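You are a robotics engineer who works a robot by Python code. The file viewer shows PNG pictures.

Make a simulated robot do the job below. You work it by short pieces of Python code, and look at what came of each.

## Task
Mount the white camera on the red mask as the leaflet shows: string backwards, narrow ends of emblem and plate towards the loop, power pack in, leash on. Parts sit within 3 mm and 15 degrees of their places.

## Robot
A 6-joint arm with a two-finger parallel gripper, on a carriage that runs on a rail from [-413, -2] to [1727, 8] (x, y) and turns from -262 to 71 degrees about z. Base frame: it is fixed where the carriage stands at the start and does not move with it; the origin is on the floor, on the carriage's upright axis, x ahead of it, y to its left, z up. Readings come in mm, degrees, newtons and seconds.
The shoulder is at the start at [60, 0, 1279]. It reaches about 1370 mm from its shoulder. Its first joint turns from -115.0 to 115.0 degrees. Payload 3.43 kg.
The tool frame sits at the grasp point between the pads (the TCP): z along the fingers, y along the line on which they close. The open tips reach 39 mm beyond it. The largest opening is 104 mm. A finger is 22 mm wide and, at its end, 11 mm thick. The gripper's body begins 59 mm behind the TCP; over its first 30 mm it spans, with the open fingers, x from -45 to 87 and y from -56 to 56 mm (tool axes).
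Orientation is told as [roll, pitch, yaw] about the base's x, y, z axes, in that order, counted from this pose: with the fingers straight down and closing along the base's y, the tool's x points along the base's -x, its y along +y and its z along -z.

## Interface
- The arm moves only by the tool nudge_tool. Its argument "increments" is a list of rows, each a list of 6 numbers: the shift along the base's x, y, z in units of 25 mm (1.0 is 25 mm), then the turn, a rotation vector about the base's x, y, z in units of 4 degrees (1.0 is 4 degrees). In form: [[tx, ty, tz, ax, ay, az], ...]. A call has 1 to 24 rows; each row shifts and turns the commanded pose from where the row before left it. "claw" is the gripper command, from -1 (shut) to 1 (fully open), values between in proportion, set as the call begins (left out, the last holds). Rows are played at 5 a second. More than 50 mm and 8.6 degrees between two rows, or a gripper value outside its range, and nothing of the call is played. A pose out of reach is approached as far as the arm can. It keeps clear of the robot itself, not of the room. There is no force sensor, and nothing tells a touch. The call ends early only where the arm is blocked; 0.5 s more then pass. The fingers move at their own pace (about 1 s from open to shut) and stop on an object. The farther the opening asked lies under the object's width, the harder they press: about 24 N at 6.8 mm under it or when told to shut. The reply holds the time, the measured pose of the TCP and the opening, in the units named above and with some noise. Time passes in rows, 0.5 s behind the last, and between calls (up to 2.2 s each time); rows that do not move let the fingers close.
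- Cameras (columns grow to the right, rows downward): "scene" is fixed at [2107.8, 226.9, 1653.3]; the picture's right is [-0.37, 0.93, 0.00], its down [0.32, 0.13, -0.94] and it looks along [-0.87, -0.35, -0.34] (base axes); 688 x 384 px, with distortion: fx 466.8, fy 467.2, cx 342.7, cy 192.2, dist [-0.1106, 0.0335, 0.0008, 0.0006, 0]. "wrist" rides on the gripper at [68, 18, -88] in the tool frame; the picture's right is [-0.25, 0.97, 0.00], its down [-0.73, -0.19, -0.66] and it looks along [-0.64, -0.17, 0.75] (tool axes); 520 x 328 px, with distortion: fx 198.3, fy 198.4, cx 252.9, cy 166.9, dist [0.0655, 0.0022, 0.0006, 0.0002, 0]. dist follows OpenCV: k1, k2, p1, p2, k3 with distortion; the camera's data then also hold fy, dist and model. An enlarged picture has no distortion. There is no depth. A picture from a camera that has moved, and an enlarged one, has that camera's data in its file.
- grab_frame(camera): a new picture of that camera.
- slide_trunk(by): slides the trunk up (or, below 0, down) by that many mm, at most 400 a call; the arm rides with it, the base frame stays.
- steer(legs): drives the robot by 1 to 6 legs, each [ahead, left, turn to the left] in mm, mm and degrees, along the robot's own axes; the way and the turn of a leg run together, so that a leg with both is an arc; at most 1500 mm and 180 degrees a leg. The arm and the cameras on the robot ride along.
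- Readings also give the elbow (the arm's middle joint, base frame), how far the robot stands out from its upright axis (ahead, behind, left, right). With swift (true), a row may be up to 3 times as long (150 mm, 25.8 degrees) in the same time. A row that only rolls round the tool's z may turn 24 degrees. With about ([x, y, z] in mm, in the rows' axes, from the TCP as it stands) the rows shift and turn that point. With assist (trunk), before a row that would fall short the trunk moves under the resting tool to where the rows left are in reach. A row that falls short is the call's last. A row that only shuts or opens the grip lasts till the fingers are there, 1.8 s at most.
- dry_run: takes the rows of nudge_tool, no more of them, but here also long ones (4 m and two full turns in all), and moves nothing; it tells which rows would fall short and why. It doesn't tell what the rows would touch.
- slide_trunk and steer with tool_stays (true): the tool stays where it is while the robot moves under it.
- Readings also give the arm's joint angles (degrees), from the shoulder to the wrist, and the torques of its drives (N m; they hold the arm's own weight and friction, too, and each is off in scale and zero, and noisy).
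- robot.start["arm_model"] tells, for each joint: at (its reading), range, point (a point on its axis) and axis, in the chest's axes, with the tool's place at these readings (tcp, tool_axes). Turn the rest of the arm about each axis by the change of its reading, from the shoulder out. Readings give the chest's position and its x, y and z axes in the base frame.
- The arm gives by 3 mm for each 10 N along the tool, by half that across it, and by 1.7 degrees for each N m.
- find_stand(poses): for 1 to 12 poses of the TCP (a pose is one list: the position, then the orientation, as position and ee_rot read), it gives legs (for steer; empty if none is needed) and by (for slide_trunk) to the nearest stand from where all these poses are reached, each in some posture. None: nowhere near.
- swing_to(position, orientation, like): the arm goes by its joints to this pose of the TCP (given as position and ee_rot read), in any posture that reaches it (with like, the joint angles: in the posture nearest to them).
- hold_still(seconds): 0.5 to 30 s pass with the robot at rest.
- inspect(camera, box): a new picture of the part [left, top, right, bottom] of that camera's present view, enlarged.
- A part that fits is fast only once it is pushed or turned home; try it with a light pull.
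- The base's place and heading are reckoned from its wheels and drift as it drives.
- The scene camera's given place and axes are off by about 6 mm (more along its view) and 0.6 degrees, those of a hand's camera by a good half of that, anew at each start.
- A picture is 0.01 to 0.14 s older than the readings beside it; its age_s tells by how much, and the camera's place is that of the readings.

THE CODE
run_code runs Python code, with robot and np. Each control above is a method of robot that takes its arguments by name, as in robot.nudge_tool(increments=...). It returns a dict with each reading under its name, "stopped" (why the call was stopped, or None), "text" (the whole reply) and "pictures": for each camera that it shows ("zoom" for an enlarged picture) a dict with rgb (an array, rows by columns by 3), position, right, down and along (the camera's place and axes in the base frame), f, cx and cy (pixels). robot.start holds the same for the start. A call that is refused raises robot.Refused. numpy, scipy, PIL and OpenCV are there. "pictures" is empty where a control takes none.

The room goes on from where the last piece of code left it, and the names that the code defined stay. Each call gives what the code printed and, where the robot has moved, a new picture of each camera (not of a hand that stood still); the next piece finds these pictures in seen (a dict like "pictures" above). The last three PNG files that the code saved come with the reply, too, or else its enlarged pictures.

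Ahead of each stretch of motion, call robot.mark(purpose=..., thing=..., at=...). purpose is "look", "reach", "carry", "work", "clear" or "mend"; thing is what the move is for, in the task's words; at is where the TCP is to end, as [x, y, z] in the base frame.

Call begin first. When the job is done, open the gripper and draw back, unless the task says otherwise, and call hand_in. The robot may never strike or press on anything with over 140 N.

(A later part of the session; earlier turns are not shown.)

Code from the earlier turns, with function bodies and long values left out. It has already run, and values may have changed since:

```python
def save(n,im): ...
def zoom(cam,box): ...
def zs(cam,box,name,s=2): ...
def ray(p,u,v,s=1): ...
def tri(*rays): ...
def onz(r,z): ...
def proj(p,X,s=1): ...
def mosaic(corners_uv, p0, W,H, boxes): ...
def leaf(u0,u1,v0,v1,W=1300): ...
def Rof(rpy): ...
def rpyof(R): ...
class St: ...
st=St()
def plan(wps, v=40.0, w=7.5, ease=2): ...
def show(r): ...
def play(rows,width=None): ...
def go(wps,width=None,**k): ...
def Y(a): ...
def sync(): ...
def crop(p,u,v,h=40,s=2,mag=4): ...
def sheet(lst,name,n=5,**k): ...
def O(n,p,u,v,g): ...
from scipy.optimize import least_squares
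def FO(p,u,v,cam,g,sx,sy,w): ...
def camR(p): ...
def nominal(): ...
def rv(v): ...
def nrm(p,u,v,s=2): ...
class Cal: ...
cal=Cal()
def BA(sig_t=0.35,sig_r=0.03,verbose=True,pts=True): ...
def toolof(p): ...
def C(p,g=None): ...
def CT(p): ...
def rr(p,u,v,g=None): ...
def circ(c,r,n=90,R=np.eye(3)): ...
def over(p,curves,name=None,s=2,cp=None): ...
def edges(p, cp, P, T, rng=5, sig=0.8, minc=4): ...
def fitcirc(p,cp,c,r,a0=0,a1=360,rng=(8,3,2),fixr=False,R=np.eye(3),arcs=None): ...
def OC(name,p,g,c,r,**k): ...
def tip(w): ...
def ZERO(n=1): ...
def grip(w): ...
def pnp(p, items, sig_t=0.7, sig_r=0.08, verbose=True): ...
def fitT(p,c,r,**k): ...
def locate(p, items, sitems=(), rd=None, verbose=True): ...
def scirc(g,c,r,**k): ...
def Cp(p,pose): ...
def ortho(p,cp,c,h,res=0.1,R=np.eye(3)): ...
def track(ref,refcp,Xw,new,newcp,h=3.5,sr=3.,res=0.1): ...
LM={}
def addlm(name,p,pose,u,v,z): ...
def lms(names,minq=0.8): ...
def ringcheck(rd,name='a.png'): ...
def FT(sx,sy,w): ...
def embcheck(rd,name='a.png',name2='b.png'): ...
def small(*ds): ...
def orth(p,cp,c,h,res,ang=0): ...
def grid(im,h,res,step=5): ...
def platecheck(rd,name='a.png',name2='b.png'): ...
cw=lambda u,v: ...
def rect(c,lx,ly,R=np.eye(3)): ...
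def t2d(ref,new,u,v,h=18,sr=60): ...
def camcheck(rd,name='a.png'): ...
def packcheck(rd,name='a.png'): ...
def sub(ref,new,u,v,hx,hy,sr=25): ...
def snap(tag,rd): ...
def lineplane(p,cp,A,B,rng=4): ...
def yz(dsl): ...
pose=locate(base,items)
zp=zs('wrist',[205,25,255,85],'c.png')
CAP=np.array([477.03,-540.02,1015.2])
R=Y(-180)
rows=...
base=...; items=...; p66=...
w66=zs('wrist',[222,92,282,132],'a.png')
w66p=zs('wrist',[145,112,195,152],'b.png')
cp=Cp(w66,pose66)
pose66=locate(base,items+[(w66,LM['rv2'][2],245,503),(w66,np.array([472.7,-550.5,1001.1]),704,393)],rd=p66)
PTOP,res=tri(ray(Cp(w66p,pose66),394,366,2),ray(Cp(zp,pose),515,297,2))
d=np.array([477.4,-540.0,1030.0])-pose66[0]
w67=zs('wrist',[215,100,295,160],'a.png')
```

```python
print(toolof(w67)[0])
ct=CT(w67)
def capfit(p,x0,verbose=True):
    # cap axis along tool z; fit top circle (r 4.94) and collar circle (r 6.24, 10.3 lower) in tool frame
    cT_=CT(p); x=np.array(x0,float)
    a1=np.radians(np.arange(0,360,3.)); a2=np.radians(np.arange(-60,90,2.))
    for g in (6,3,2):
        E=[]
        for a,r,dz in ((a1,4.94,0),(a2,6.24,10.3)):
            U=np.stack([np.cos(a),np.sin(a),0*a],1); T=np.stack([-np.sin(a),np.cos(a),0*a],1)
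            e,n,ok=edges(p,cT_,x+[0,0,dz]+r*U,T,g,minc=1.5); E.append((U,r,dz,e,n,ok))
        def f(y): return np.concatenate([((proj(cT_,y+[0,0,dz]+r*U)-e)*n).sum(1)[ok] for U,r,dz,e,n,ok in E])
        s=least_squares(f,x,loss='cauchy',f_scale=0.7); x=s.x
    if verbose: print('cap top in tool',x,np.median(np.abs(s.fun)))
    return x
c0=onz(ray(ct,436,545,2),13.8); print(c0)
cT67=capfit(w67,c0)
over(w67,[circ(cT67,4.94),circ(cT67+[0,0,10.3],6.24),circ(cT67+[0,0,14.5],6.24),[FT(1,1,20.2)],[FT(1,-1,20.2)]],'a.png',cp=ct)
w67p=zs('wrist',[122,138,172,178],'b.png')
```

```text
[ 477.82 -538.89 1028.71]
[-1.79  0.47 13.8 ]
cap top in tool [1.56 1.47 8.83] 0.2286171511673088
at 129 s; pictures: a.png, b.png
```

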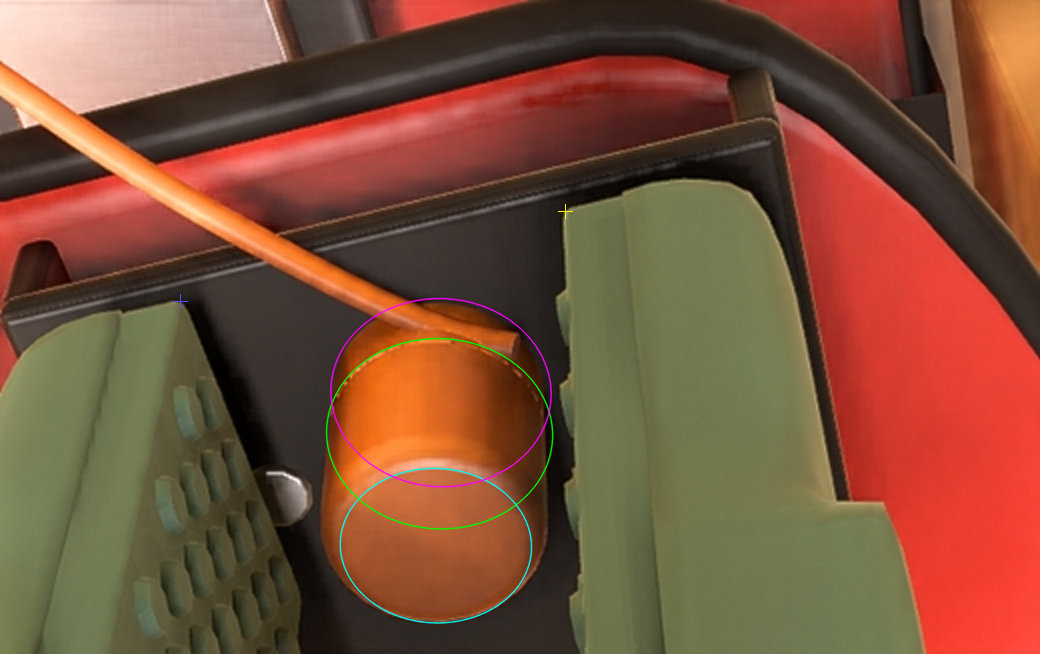

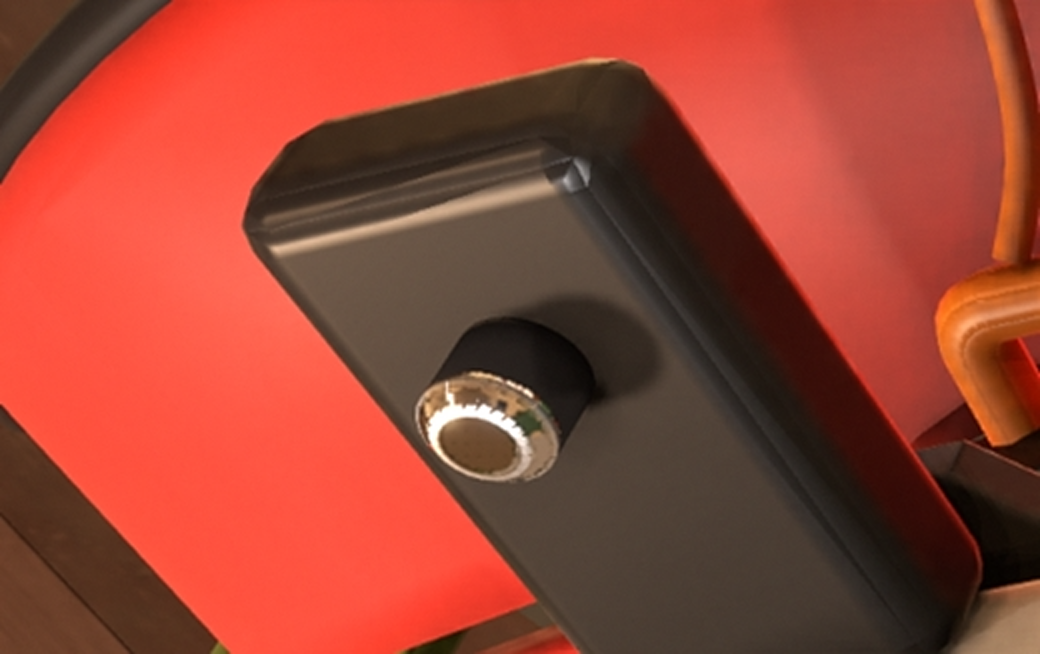

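```python
p68=grip(5)
w68=zs('wrist',[215,100,295,160],'a.png')
print(p68['gripper_width'])
if 9.5<p68['gripper_width']<13.5:
    rows=plan([([480,-541.5,1044],R),([494,-532,1062],R),([496,-505,1069],R),([493.2,-488.8,1068],R),([493.2,-488.8,1065],R)],v=14,ease=2)
    print(len(rows)); print((st.p+np.cumsum(np.array(rows)[:,:3],0)*25).round(1))
    d=robot.dry_run(increments=rows); print(d['text'])
    robot.mark(purpose='carry',thing='leash cap',at=[492.3,-487.7,1053])
    p69=play(rows)
    w69=zs('wrist',[205,90,295,160],'b.png')
    g69=zs('scene',[320,170,348,194],'c.png')
```

```text
t 130.2 pos [479.4, -539.1, 1028.5] rot [0.0, 0.1, -179.7] w 12.1 stopped None
  cmd [ 479.08 -541.48 1029.89] [   0.    0. -180.] q [13.7, 28.8, 0.0, 118.1, 0.1, 33.0, 130.2] tau [0.43, -32.09, -0.04, -7.0, -0.03, -0.01, 0.0]
12.1
9
[[ 479.4 -541.5 1034.2]
 [ 481.  -540.7 1042.2]
 [ 486.1 -537.3 1051.6]
 [ 491.9 -531.5 1059.6]
 [ 494.6 -521.7 1064.4]
 [ 495.3 -510.  1067.3]
 [ 494.6 -498.6 1068.3]
 [ 493.5 -490.7 1067.5]
 [ 493.2 -488.8 1065. ]]
every row is in reach
t 132.5 pos [492.6, -487.0, 1064.8] rot [0.0, 0.1, -179.7] w 12.1 stopped None
  cmd [ 493.2 -488.8 1065. ] [   0.    0. -180.] q [9.7, 24.7, 0.0, 120.2, 0.1, 35.1, 134.2] tau [0.62, -29.6, 0.14, -7.44, 0.05, -0.09, -0.03]
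at 132 s; pictures: scene, wrist, a.png, b.png, c.png
```

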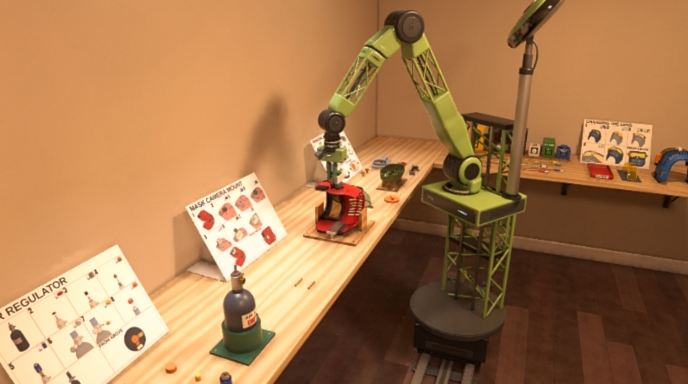

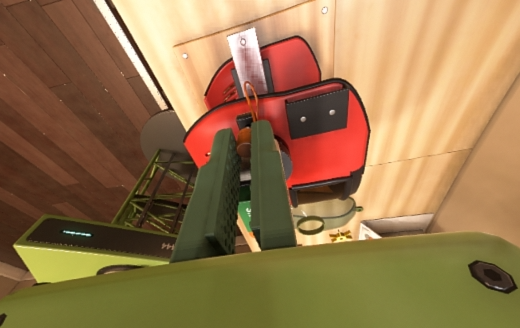

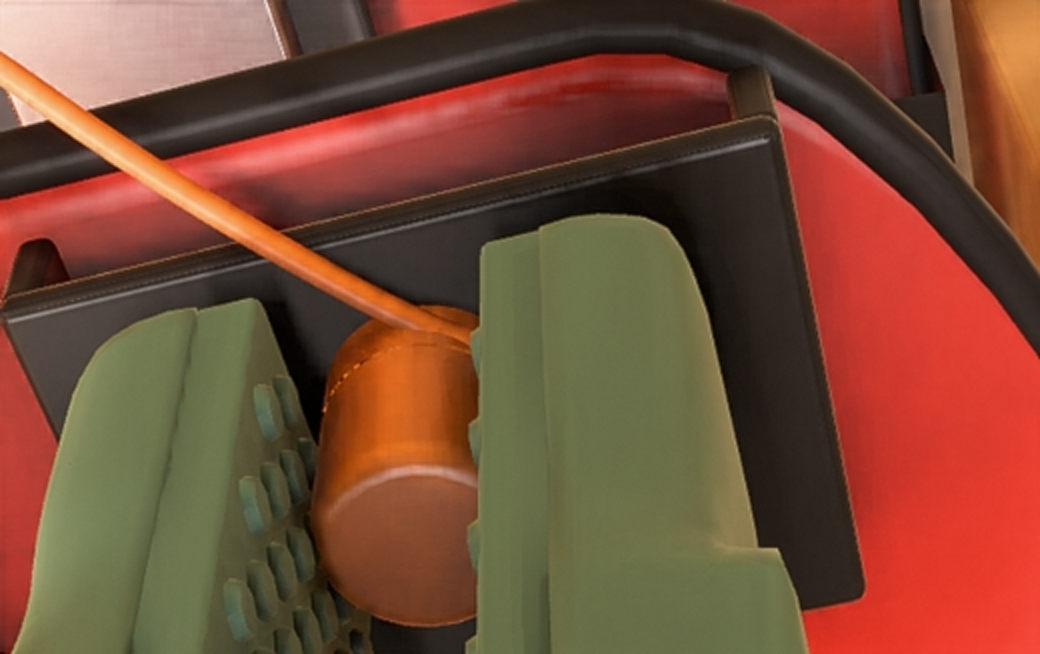

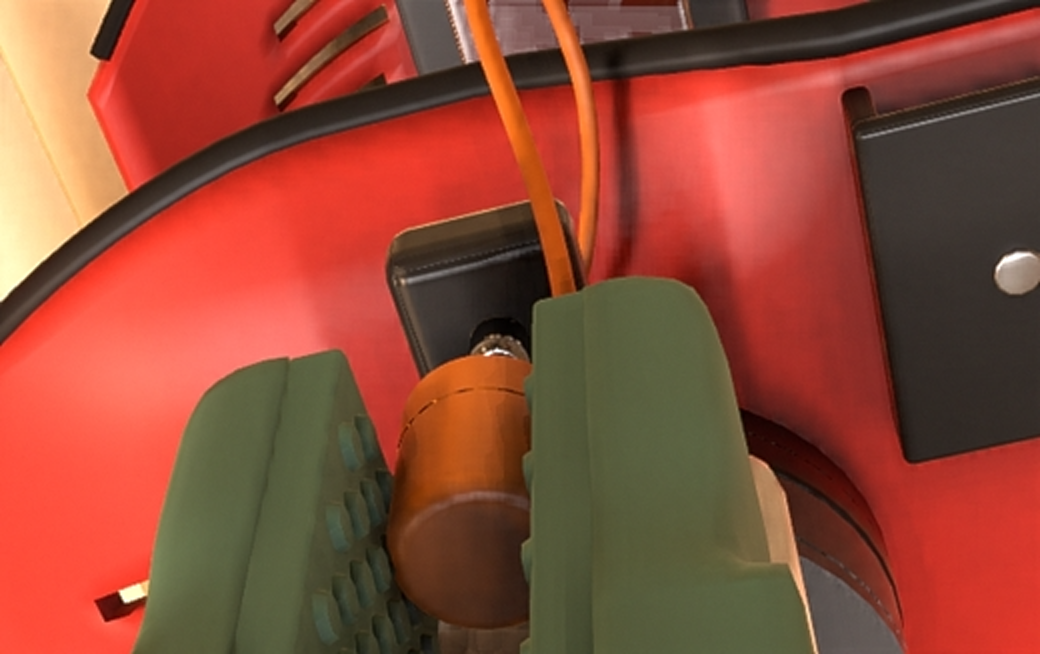

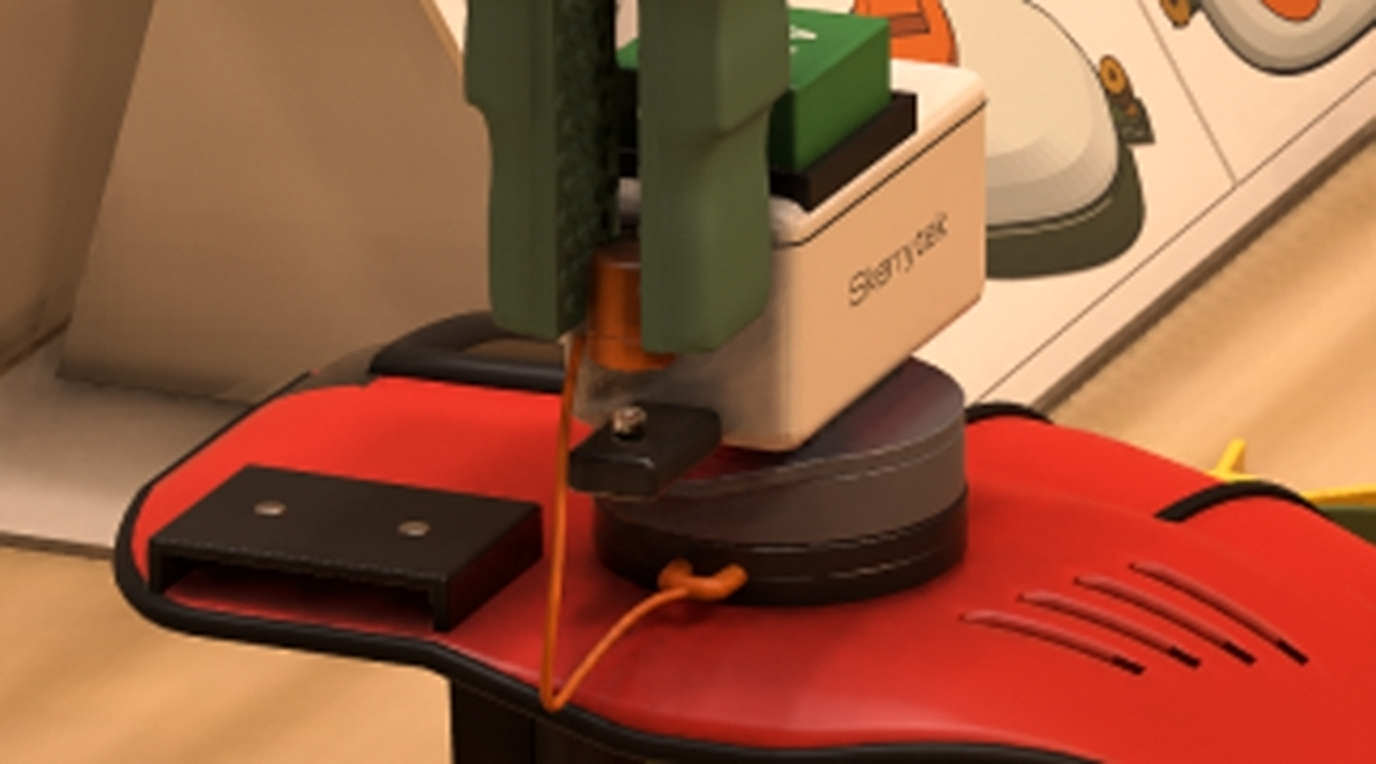

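```python
w69z=zs('wrist',[229,114,269,142],'a.png')
g69z=zs('scene',[327,178,337,185],'b.png')
base,items=lms(['rv2','h2','h1'])
pose69=locate(base,items,rd=p69)
print(w69z['f'],g69z['f'])
```

```text
locate [ 491.37 -486.96 1065.37] d [-0.56  0.6   0.32  0.    0.01 -0.01] res [ 0.2  0.1 -0.4  0.1 -0.   0.1] sd [0.34 0.17 0.49]
2334.5 6886.2
at 132 s; pictures: a.png, b.png
```

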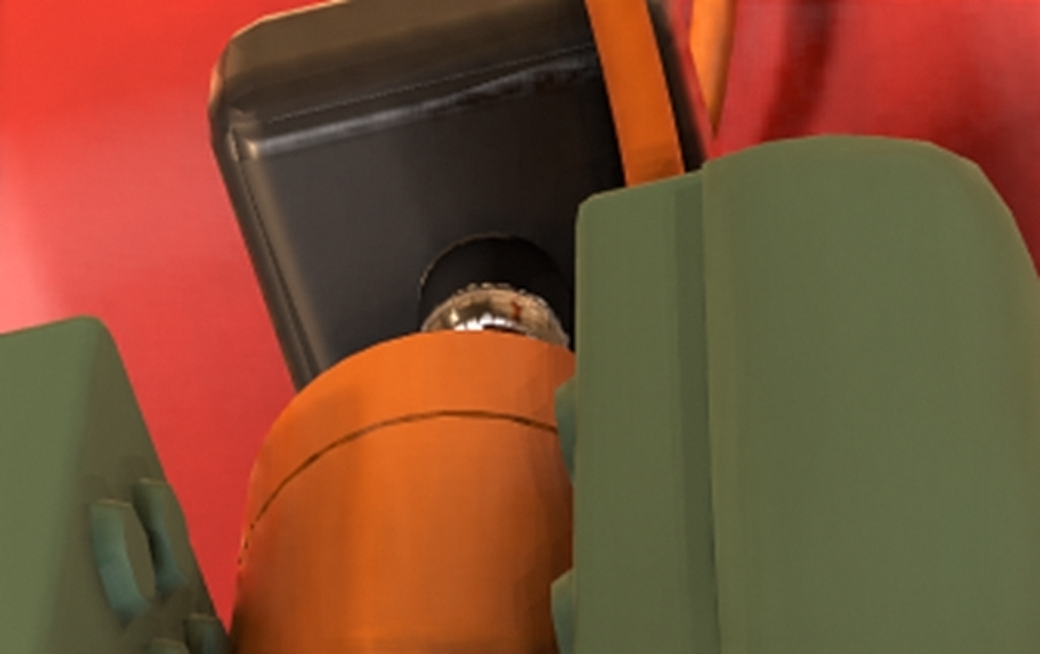

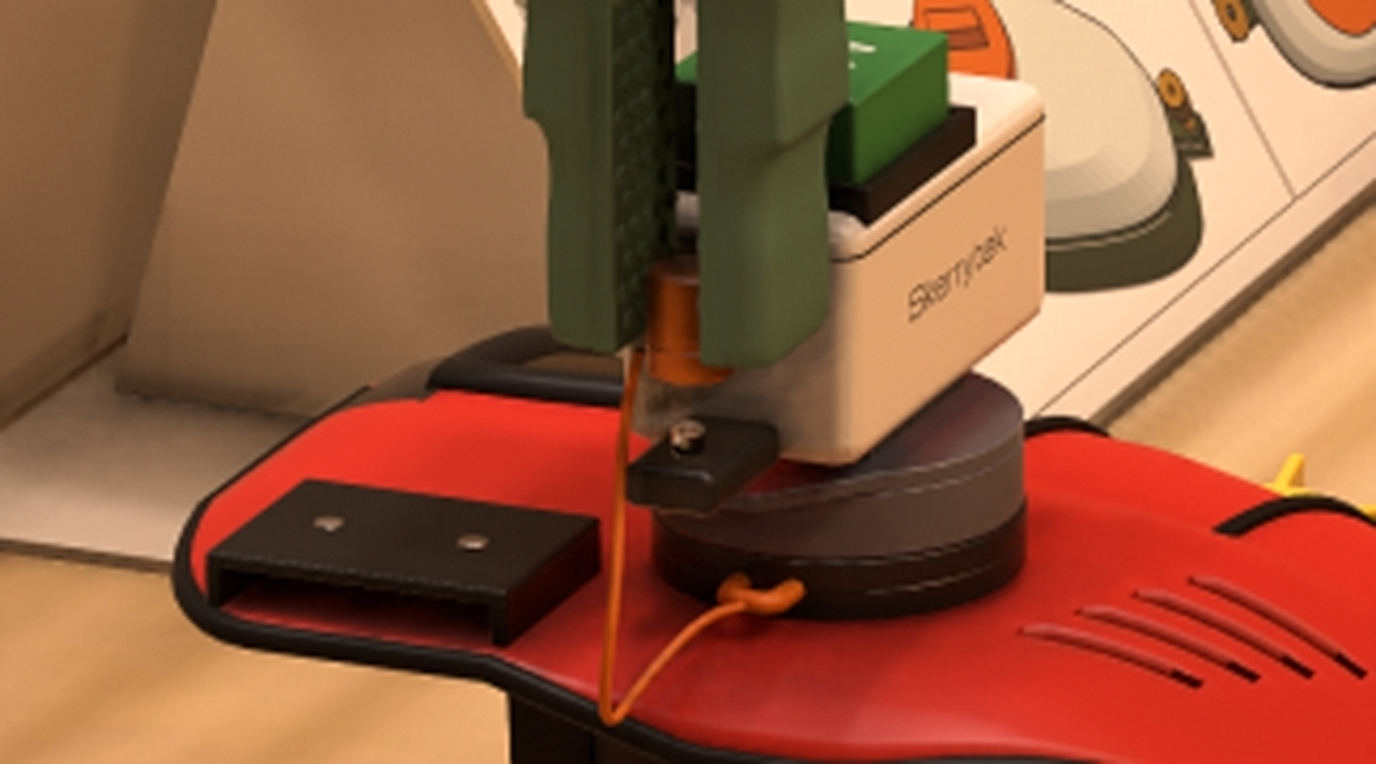

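```python
def jointcirc(views,c,r,fixr=False,rng=(8,4,2),fixz=False):
    # views: (pic,cp,arcs,weight)
    x=np.r_[c,r].astype(float)
    for g in rng:
        E=[]
        for p,cp,arcs,wt,gs in views:
            a=np.radians(np.concatenate([np.arange(u,v,3.) for u,v in arcs])); U=np.stack([np.cos(a),np.sin(a),0*a],1); T=np.stack([-np.sin(a),np.cos(a),0*a],1)
            e,n,ok=edges(p,cp,x[:3]+x[3]*U,T,max(2,g*gs),minc=1.0); E.append((cp,U,e,n,ok,wt))
        def f(y): return np.r_[np.concatenate([wt*((proj(cp,y[:3]+y[3]*U)-e)*n).sum(1)[ok] for cp,U,e,n,ok,wt in E]),(y[3]-r)*(100 if fixr else 0),(y[2]-c[2])*(100 if fixz else 0)]
        s=least_squares(f,x,loss='cauchy',f_scale=0.7); x=s.x
    return x,np.median(np.abs(s.fun))
c69=Cp(w69z,pose69); s69=C(g69z)
cb0=onz(ray(c69,470,332,2),1037.2)-[6.24*0.97,-6.24*0.25,0]; print(cb0)
xb,e=jointcirc([(w69z,c69,[(-45,50)],1,1)],cb0,6.24,fixr=True,fixz=True); print('cap bottom wrist only',xb,e)
xb2,e=jointcirc([(w69z,c69,[(-45,50)],1,1),(g69z,s69,[(-30,70)],1,0.4)],xb[:3],6.24,fixr=True); print('cap bottom both',xb2,e)
c66=Cp(w66p,pose66); c65=Cp(zp,pose)
for z in (1024,1025,1026):
    b0=onz(ray(c69,495,236,2),z)-[2.5*0.97,-2.5*0.25,0]
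    print(z,jointcirc([(w69z,c69,[(-60,80)],1,1)],b0,2.5,fixz=True),jointcirc([(w66p,c66,[(-130,20)],1,1)],b0,2.5,fixz=True))
pb,e=jointcirc([(w69z,c69,[(-60,80)],1,1),(w66p,c66,[(-130,20)],1,1)],b0,2.5); print('peg base',pb,e)
over(w69z,[circ(xb2[:3],6.24),circ(pb[:3],pb[3]),circ([pb[0],pb[1],pb[2]+3],pb[3]),[PTOP]],'a.png',cp=c69)
im=over(g69z,[circ(xb2[:3],6.24),circ(pb[:3],pb[3]),circ([pb[0],pb[1],pb[2]+3],pb[3]),[PTOP]],cp=s69,s=6)
save('b.png',im[3*300:3*530,3*560:3*860])
over(w66p,[circ(pb[:3],pb[3]),circ([pb[0],pb[1],pb[2]+3],pb[3]),[PTOP]],'c.png',cp=c66)
```

```text
[ 489.87 -487.01 1037.2 ]
cap bottom wrist only [ 490.01 -486.92 1037.2     6.24] 0.10023094094098556
cap bottom both [ 489.99 -486.92 1037.18    6.24] 0.2048455965628589
1024 (array([ 489.28, -487.3 , 1024.  ,    2.34]), np.float64(0.2626933071781248)) (array([ 488.77, -486.31, 1024.  ,    3.07]), np.float64(0.47921229039778146))
1025 (array([ 489.83, -487.46, 1025.  ,    2.32]), np.float64(0.24873973163421623)) (array([ 490.12, -487.04, 1025.  ,    2.19]), np.float64(0.08073402043970038))
1026 (array([ 490.38, -487.63, 1026.  ,    2.3 ]), np.float64(0.2667495684566896)) (array([ 490.57, -487.68, 1026.  ,    2.17]), np.float64(0.013575769346749922))
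peg base [ 490.53 -487.65 1026.01    2.21] 0.24161364603029006
at 132 s; pictures: a.png, b.png, c.png
```

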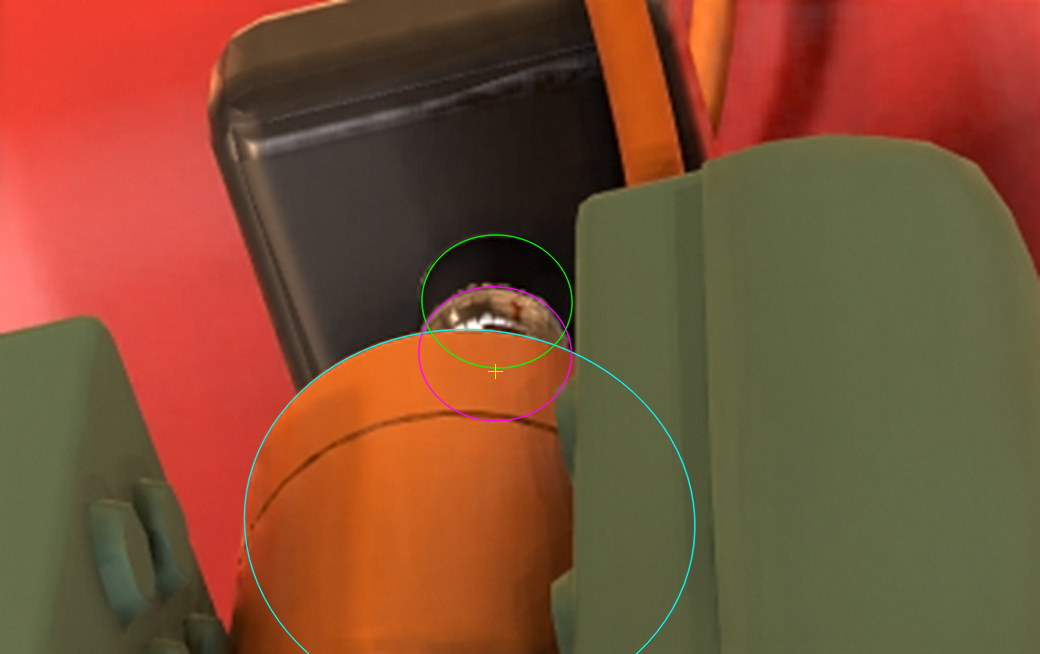

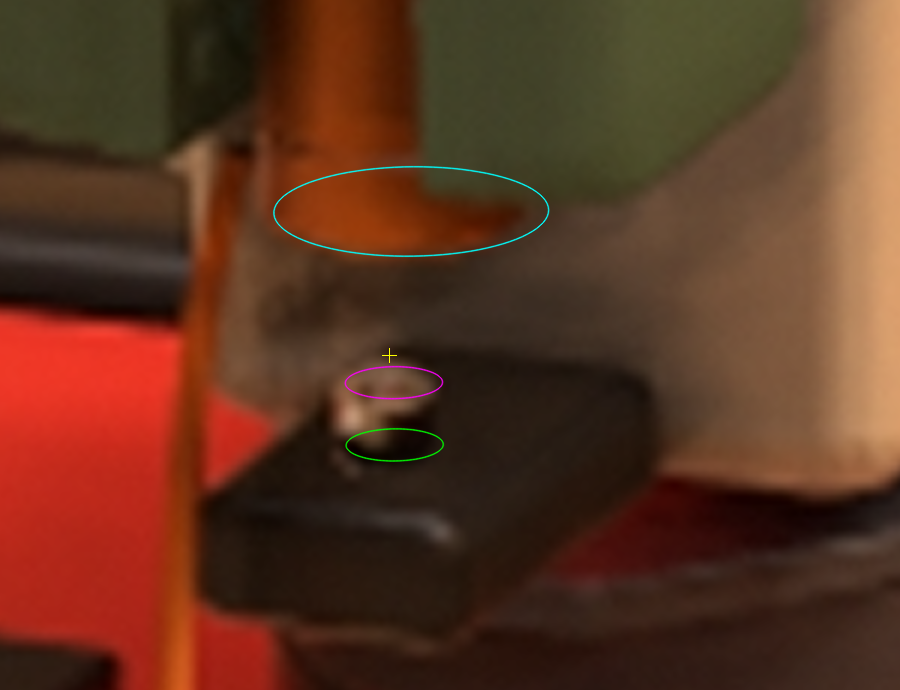

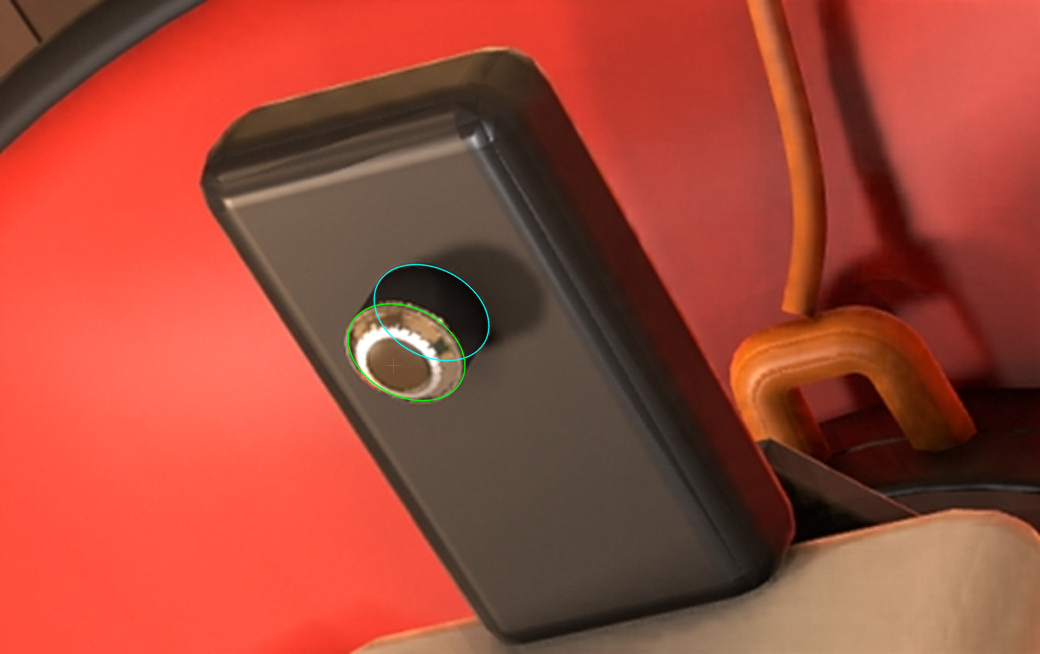

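```python
PEG=np.array([490.5,-487.65,1025.8])
CBT=pose69[1].T@(xb2[:3]-pose69[0]); print('cap bottom in tool',CBT)
addlm('tabc',w69z,pose69,262,148,1025.8)
def capcheck(rd,name='a.png'):
    base,items=lms(['rv2','h2','h1','tabc'],minq=0.7)
    P,Rr=locate(base,items,rd=rd)
    wz=zoom('wrist',[229,114,269,142]); cp=Cp(wz,(P,Rr))
    cb=P+Rr@CBT
    x,e=jointcirc([(wz,cp,[(-45,50)],1,1)],cb,6.24,fixr=True,fixz=True)
    print('cap bottom',cb,'seen',x[:3],round(e,2),'peg - cap',PEG-x[:3])
    over(wz,[circ(x[:3],6.24),circ(PEG,2.25),[LM['tabc'][2]]],name,cp=cp)
    return P,Rr,x[:3]
p70=small([0.25,-0.6,-3.0],[0.1,-0.4,-2.3])
r70=capcheck(p70)
g70=zs('scene',[327,178,337,185],'b.png')
```

```text
cap bottom in tool [-1.43 -0.06 28.19]
t 133.2 pos [492.4, -488.7, 1059.1] rot [0.0, 0.1, -179.7] w 12.1 stopped None
  cmd [ 493.55 -489.8  1059.7 ] [   0.    0. -180.] q [9.7, 25.1, 0.0, 120.3, 0.1, 34.6, 134.2] tau [0.37, -29.76, 0.05, -7.48, -0.03, 0.15, -0.02]
locate [ 491.82 -488.25 1059.86] d [-0.22  0.29  0.23 -0.    0.   -0.  ] res [ 0.4  0.4 -0.4 -0.2  0.1 -0.  -0.1  0. ] sd [0.24 0.12 0.36]
cap bottom [ 490.43 -488.21 1031.67] seen [ 490.44 -488.21 1031.67] 0.04 peg - cap [ 0.06  0.56 -5.87]
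at 133 s; pictures: scene, wrist, a.png, b.png
```

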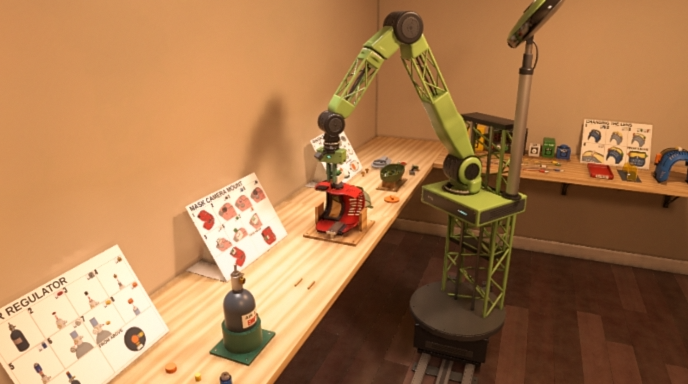

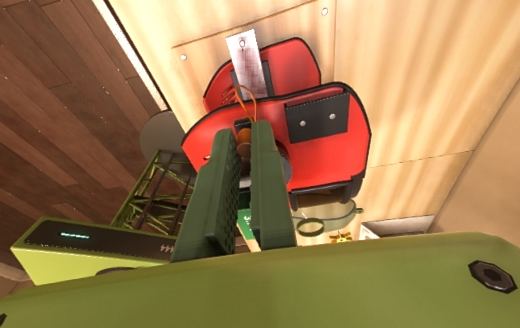

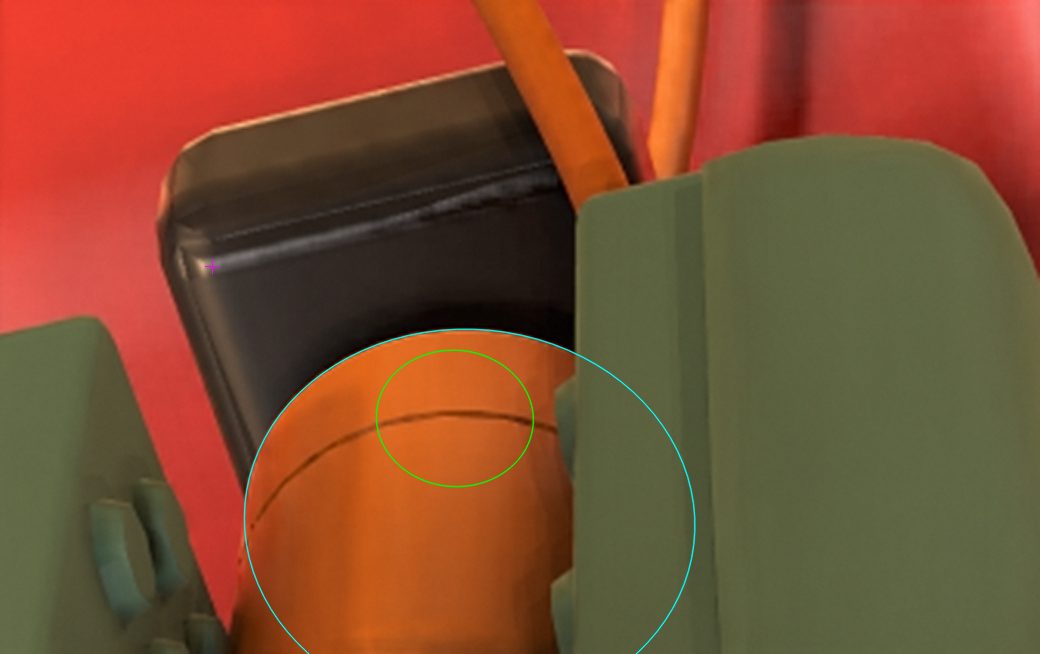

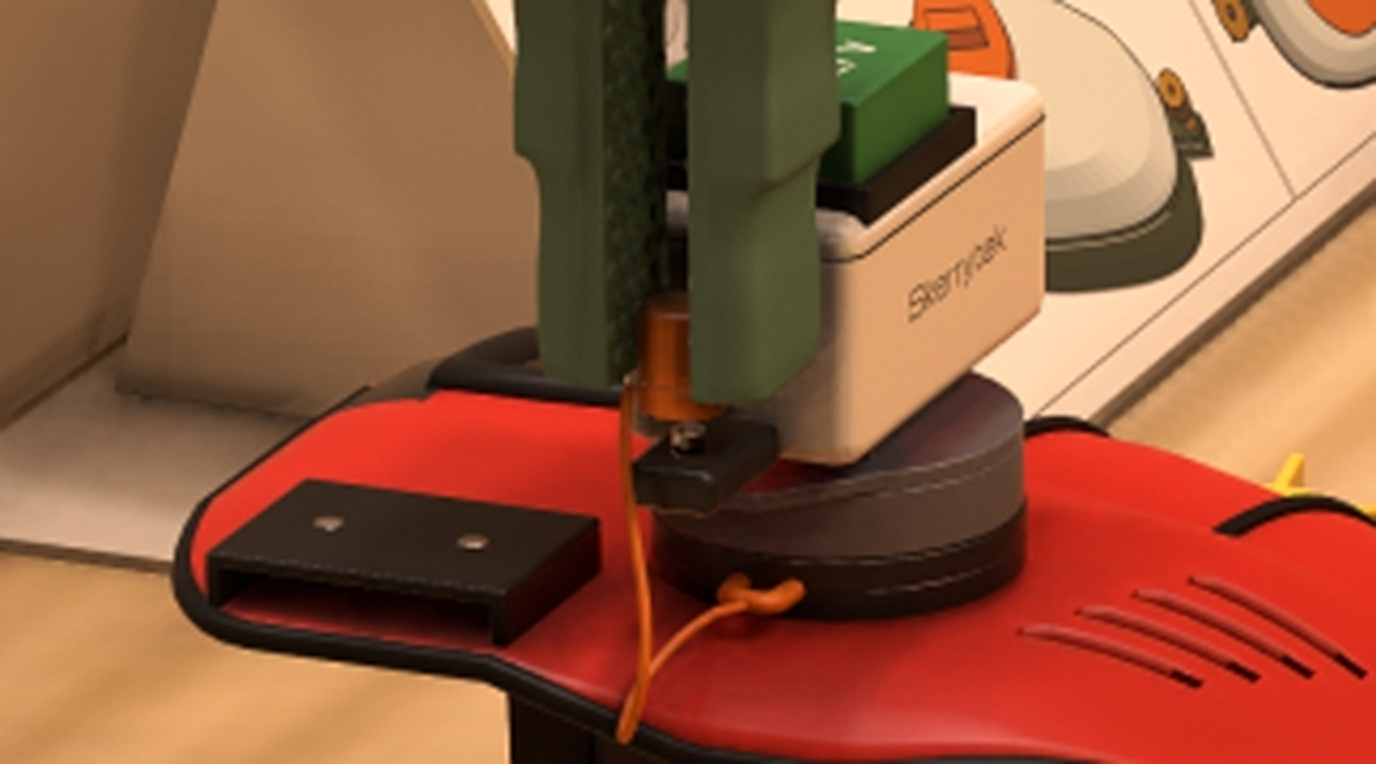

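```python
robot.mark(purpose='work',thing='leash cap',at=[491.9,-487.7,1053.8])
p71=small([0,0.45,-1.2],[0,0,-2.2],[0,0,-2.2],[0,0,-2.0],[0,0,-1.6])
r71=capcheck(p71)
g71=zs('scene',[327,178,337,185],'b.png')
```

```text
t 134.6 pos [494.4, -488.8, 1051.6] rot [0.1, 0.2, -179.7] w 12.1 stopped None
  cmd [ 493.55 -489.35 1050.5 ] [   0.    0. -180.] q [9.7, 25.7, 0.0, 120.6, 0.1, 33.6, 134.2] tau [1.91, -27.57, 0.3, -5.22, -0.44, 0.69, 0.04]
lost tabc 0.55
locate [ 493.61 -487.85 1051.91] d [-0.3   0.48 -0.11  0.01 -0.   -0.01] res [ 0.3  0.5 -0.2 -0.4 -0.3 -0.1] sd [0.35 0.16 0.46]
cap bottom [ 492.27 -487.84 1023.72] seen [ 492.04 -487.8  1023.72] 0.21 peg - cap [-1.54  0.15  2.08]
at 135 s; pictures: scene, wrist, a.png, b.png
```

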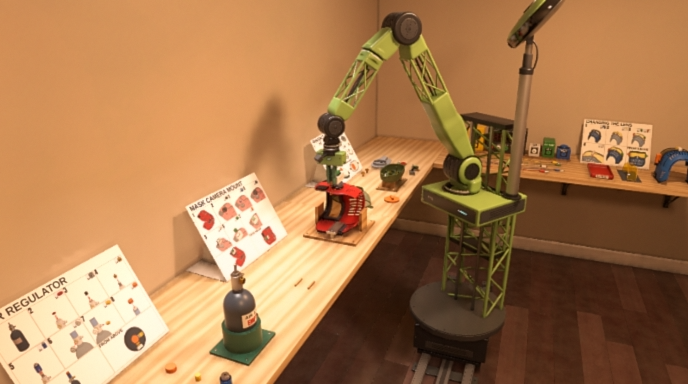

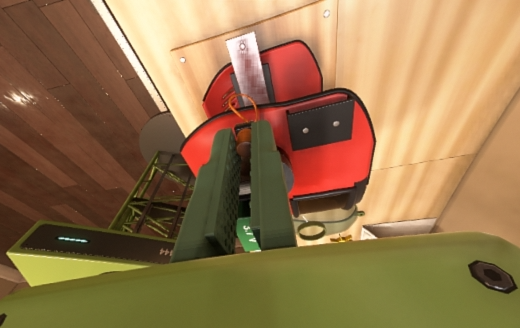

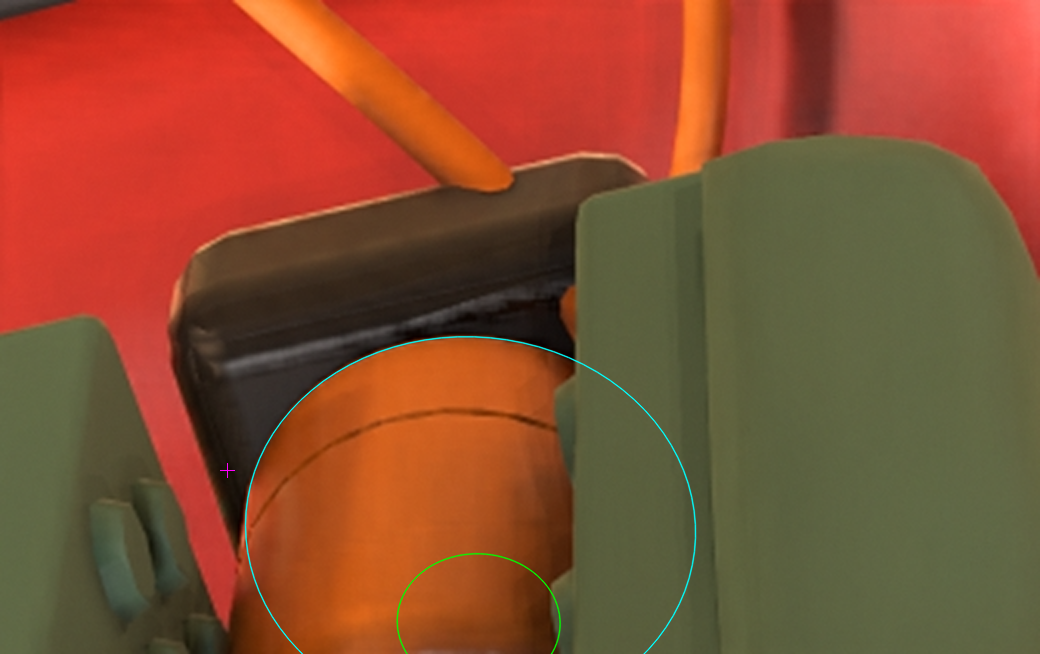

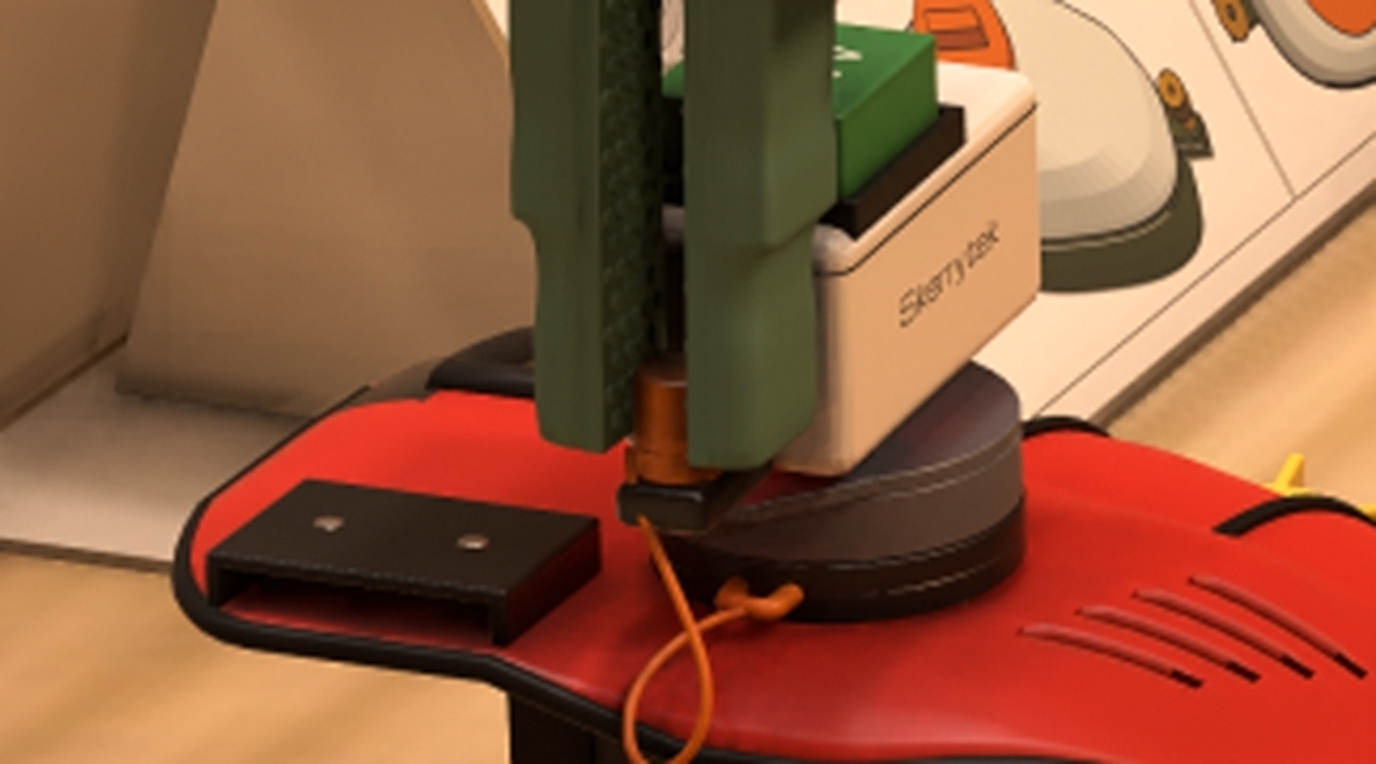

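```python
p72=small([0,0,1.8],[0,0,2.0],[0,0,1.8])
r72=capcheck(p72)
g72=zs('scene',[327,178,337,185],'b.png')
```

```text
t 135.5 pos [493.0, -488.4, 1055.1] rot [0.0, 0.1, -179.8] w 12.1 stopped None
  cmd [ 493.55 -489.35 1056.1 ] [   0.    0. -180.] q [9.7, 25.4, 0.0, 120.5, 0.2, 34.0, 134.1] tau [-0.47, -30.69, -0.18, -8.32, -0.07, -0.16, 0.04]
lost tabc 0.59
locate [ 492.37 -488.24 1055.24] d [-0.21 -0.16  0.04 -0.   -0.   -0.  ] res [ 0.5  0.4 -0.3 -0.3 -0.1 -0.1] sd [0.35 0.16 0.47]
cap bottom [ 490.97 -488.18 1027.04] seen [ 490.86 -488.1  1027.04] 0.02 peg - cap [-0.36  0.45 -1.24]
at 136 s; pictures: scene, wrist, a.png, b.png
```

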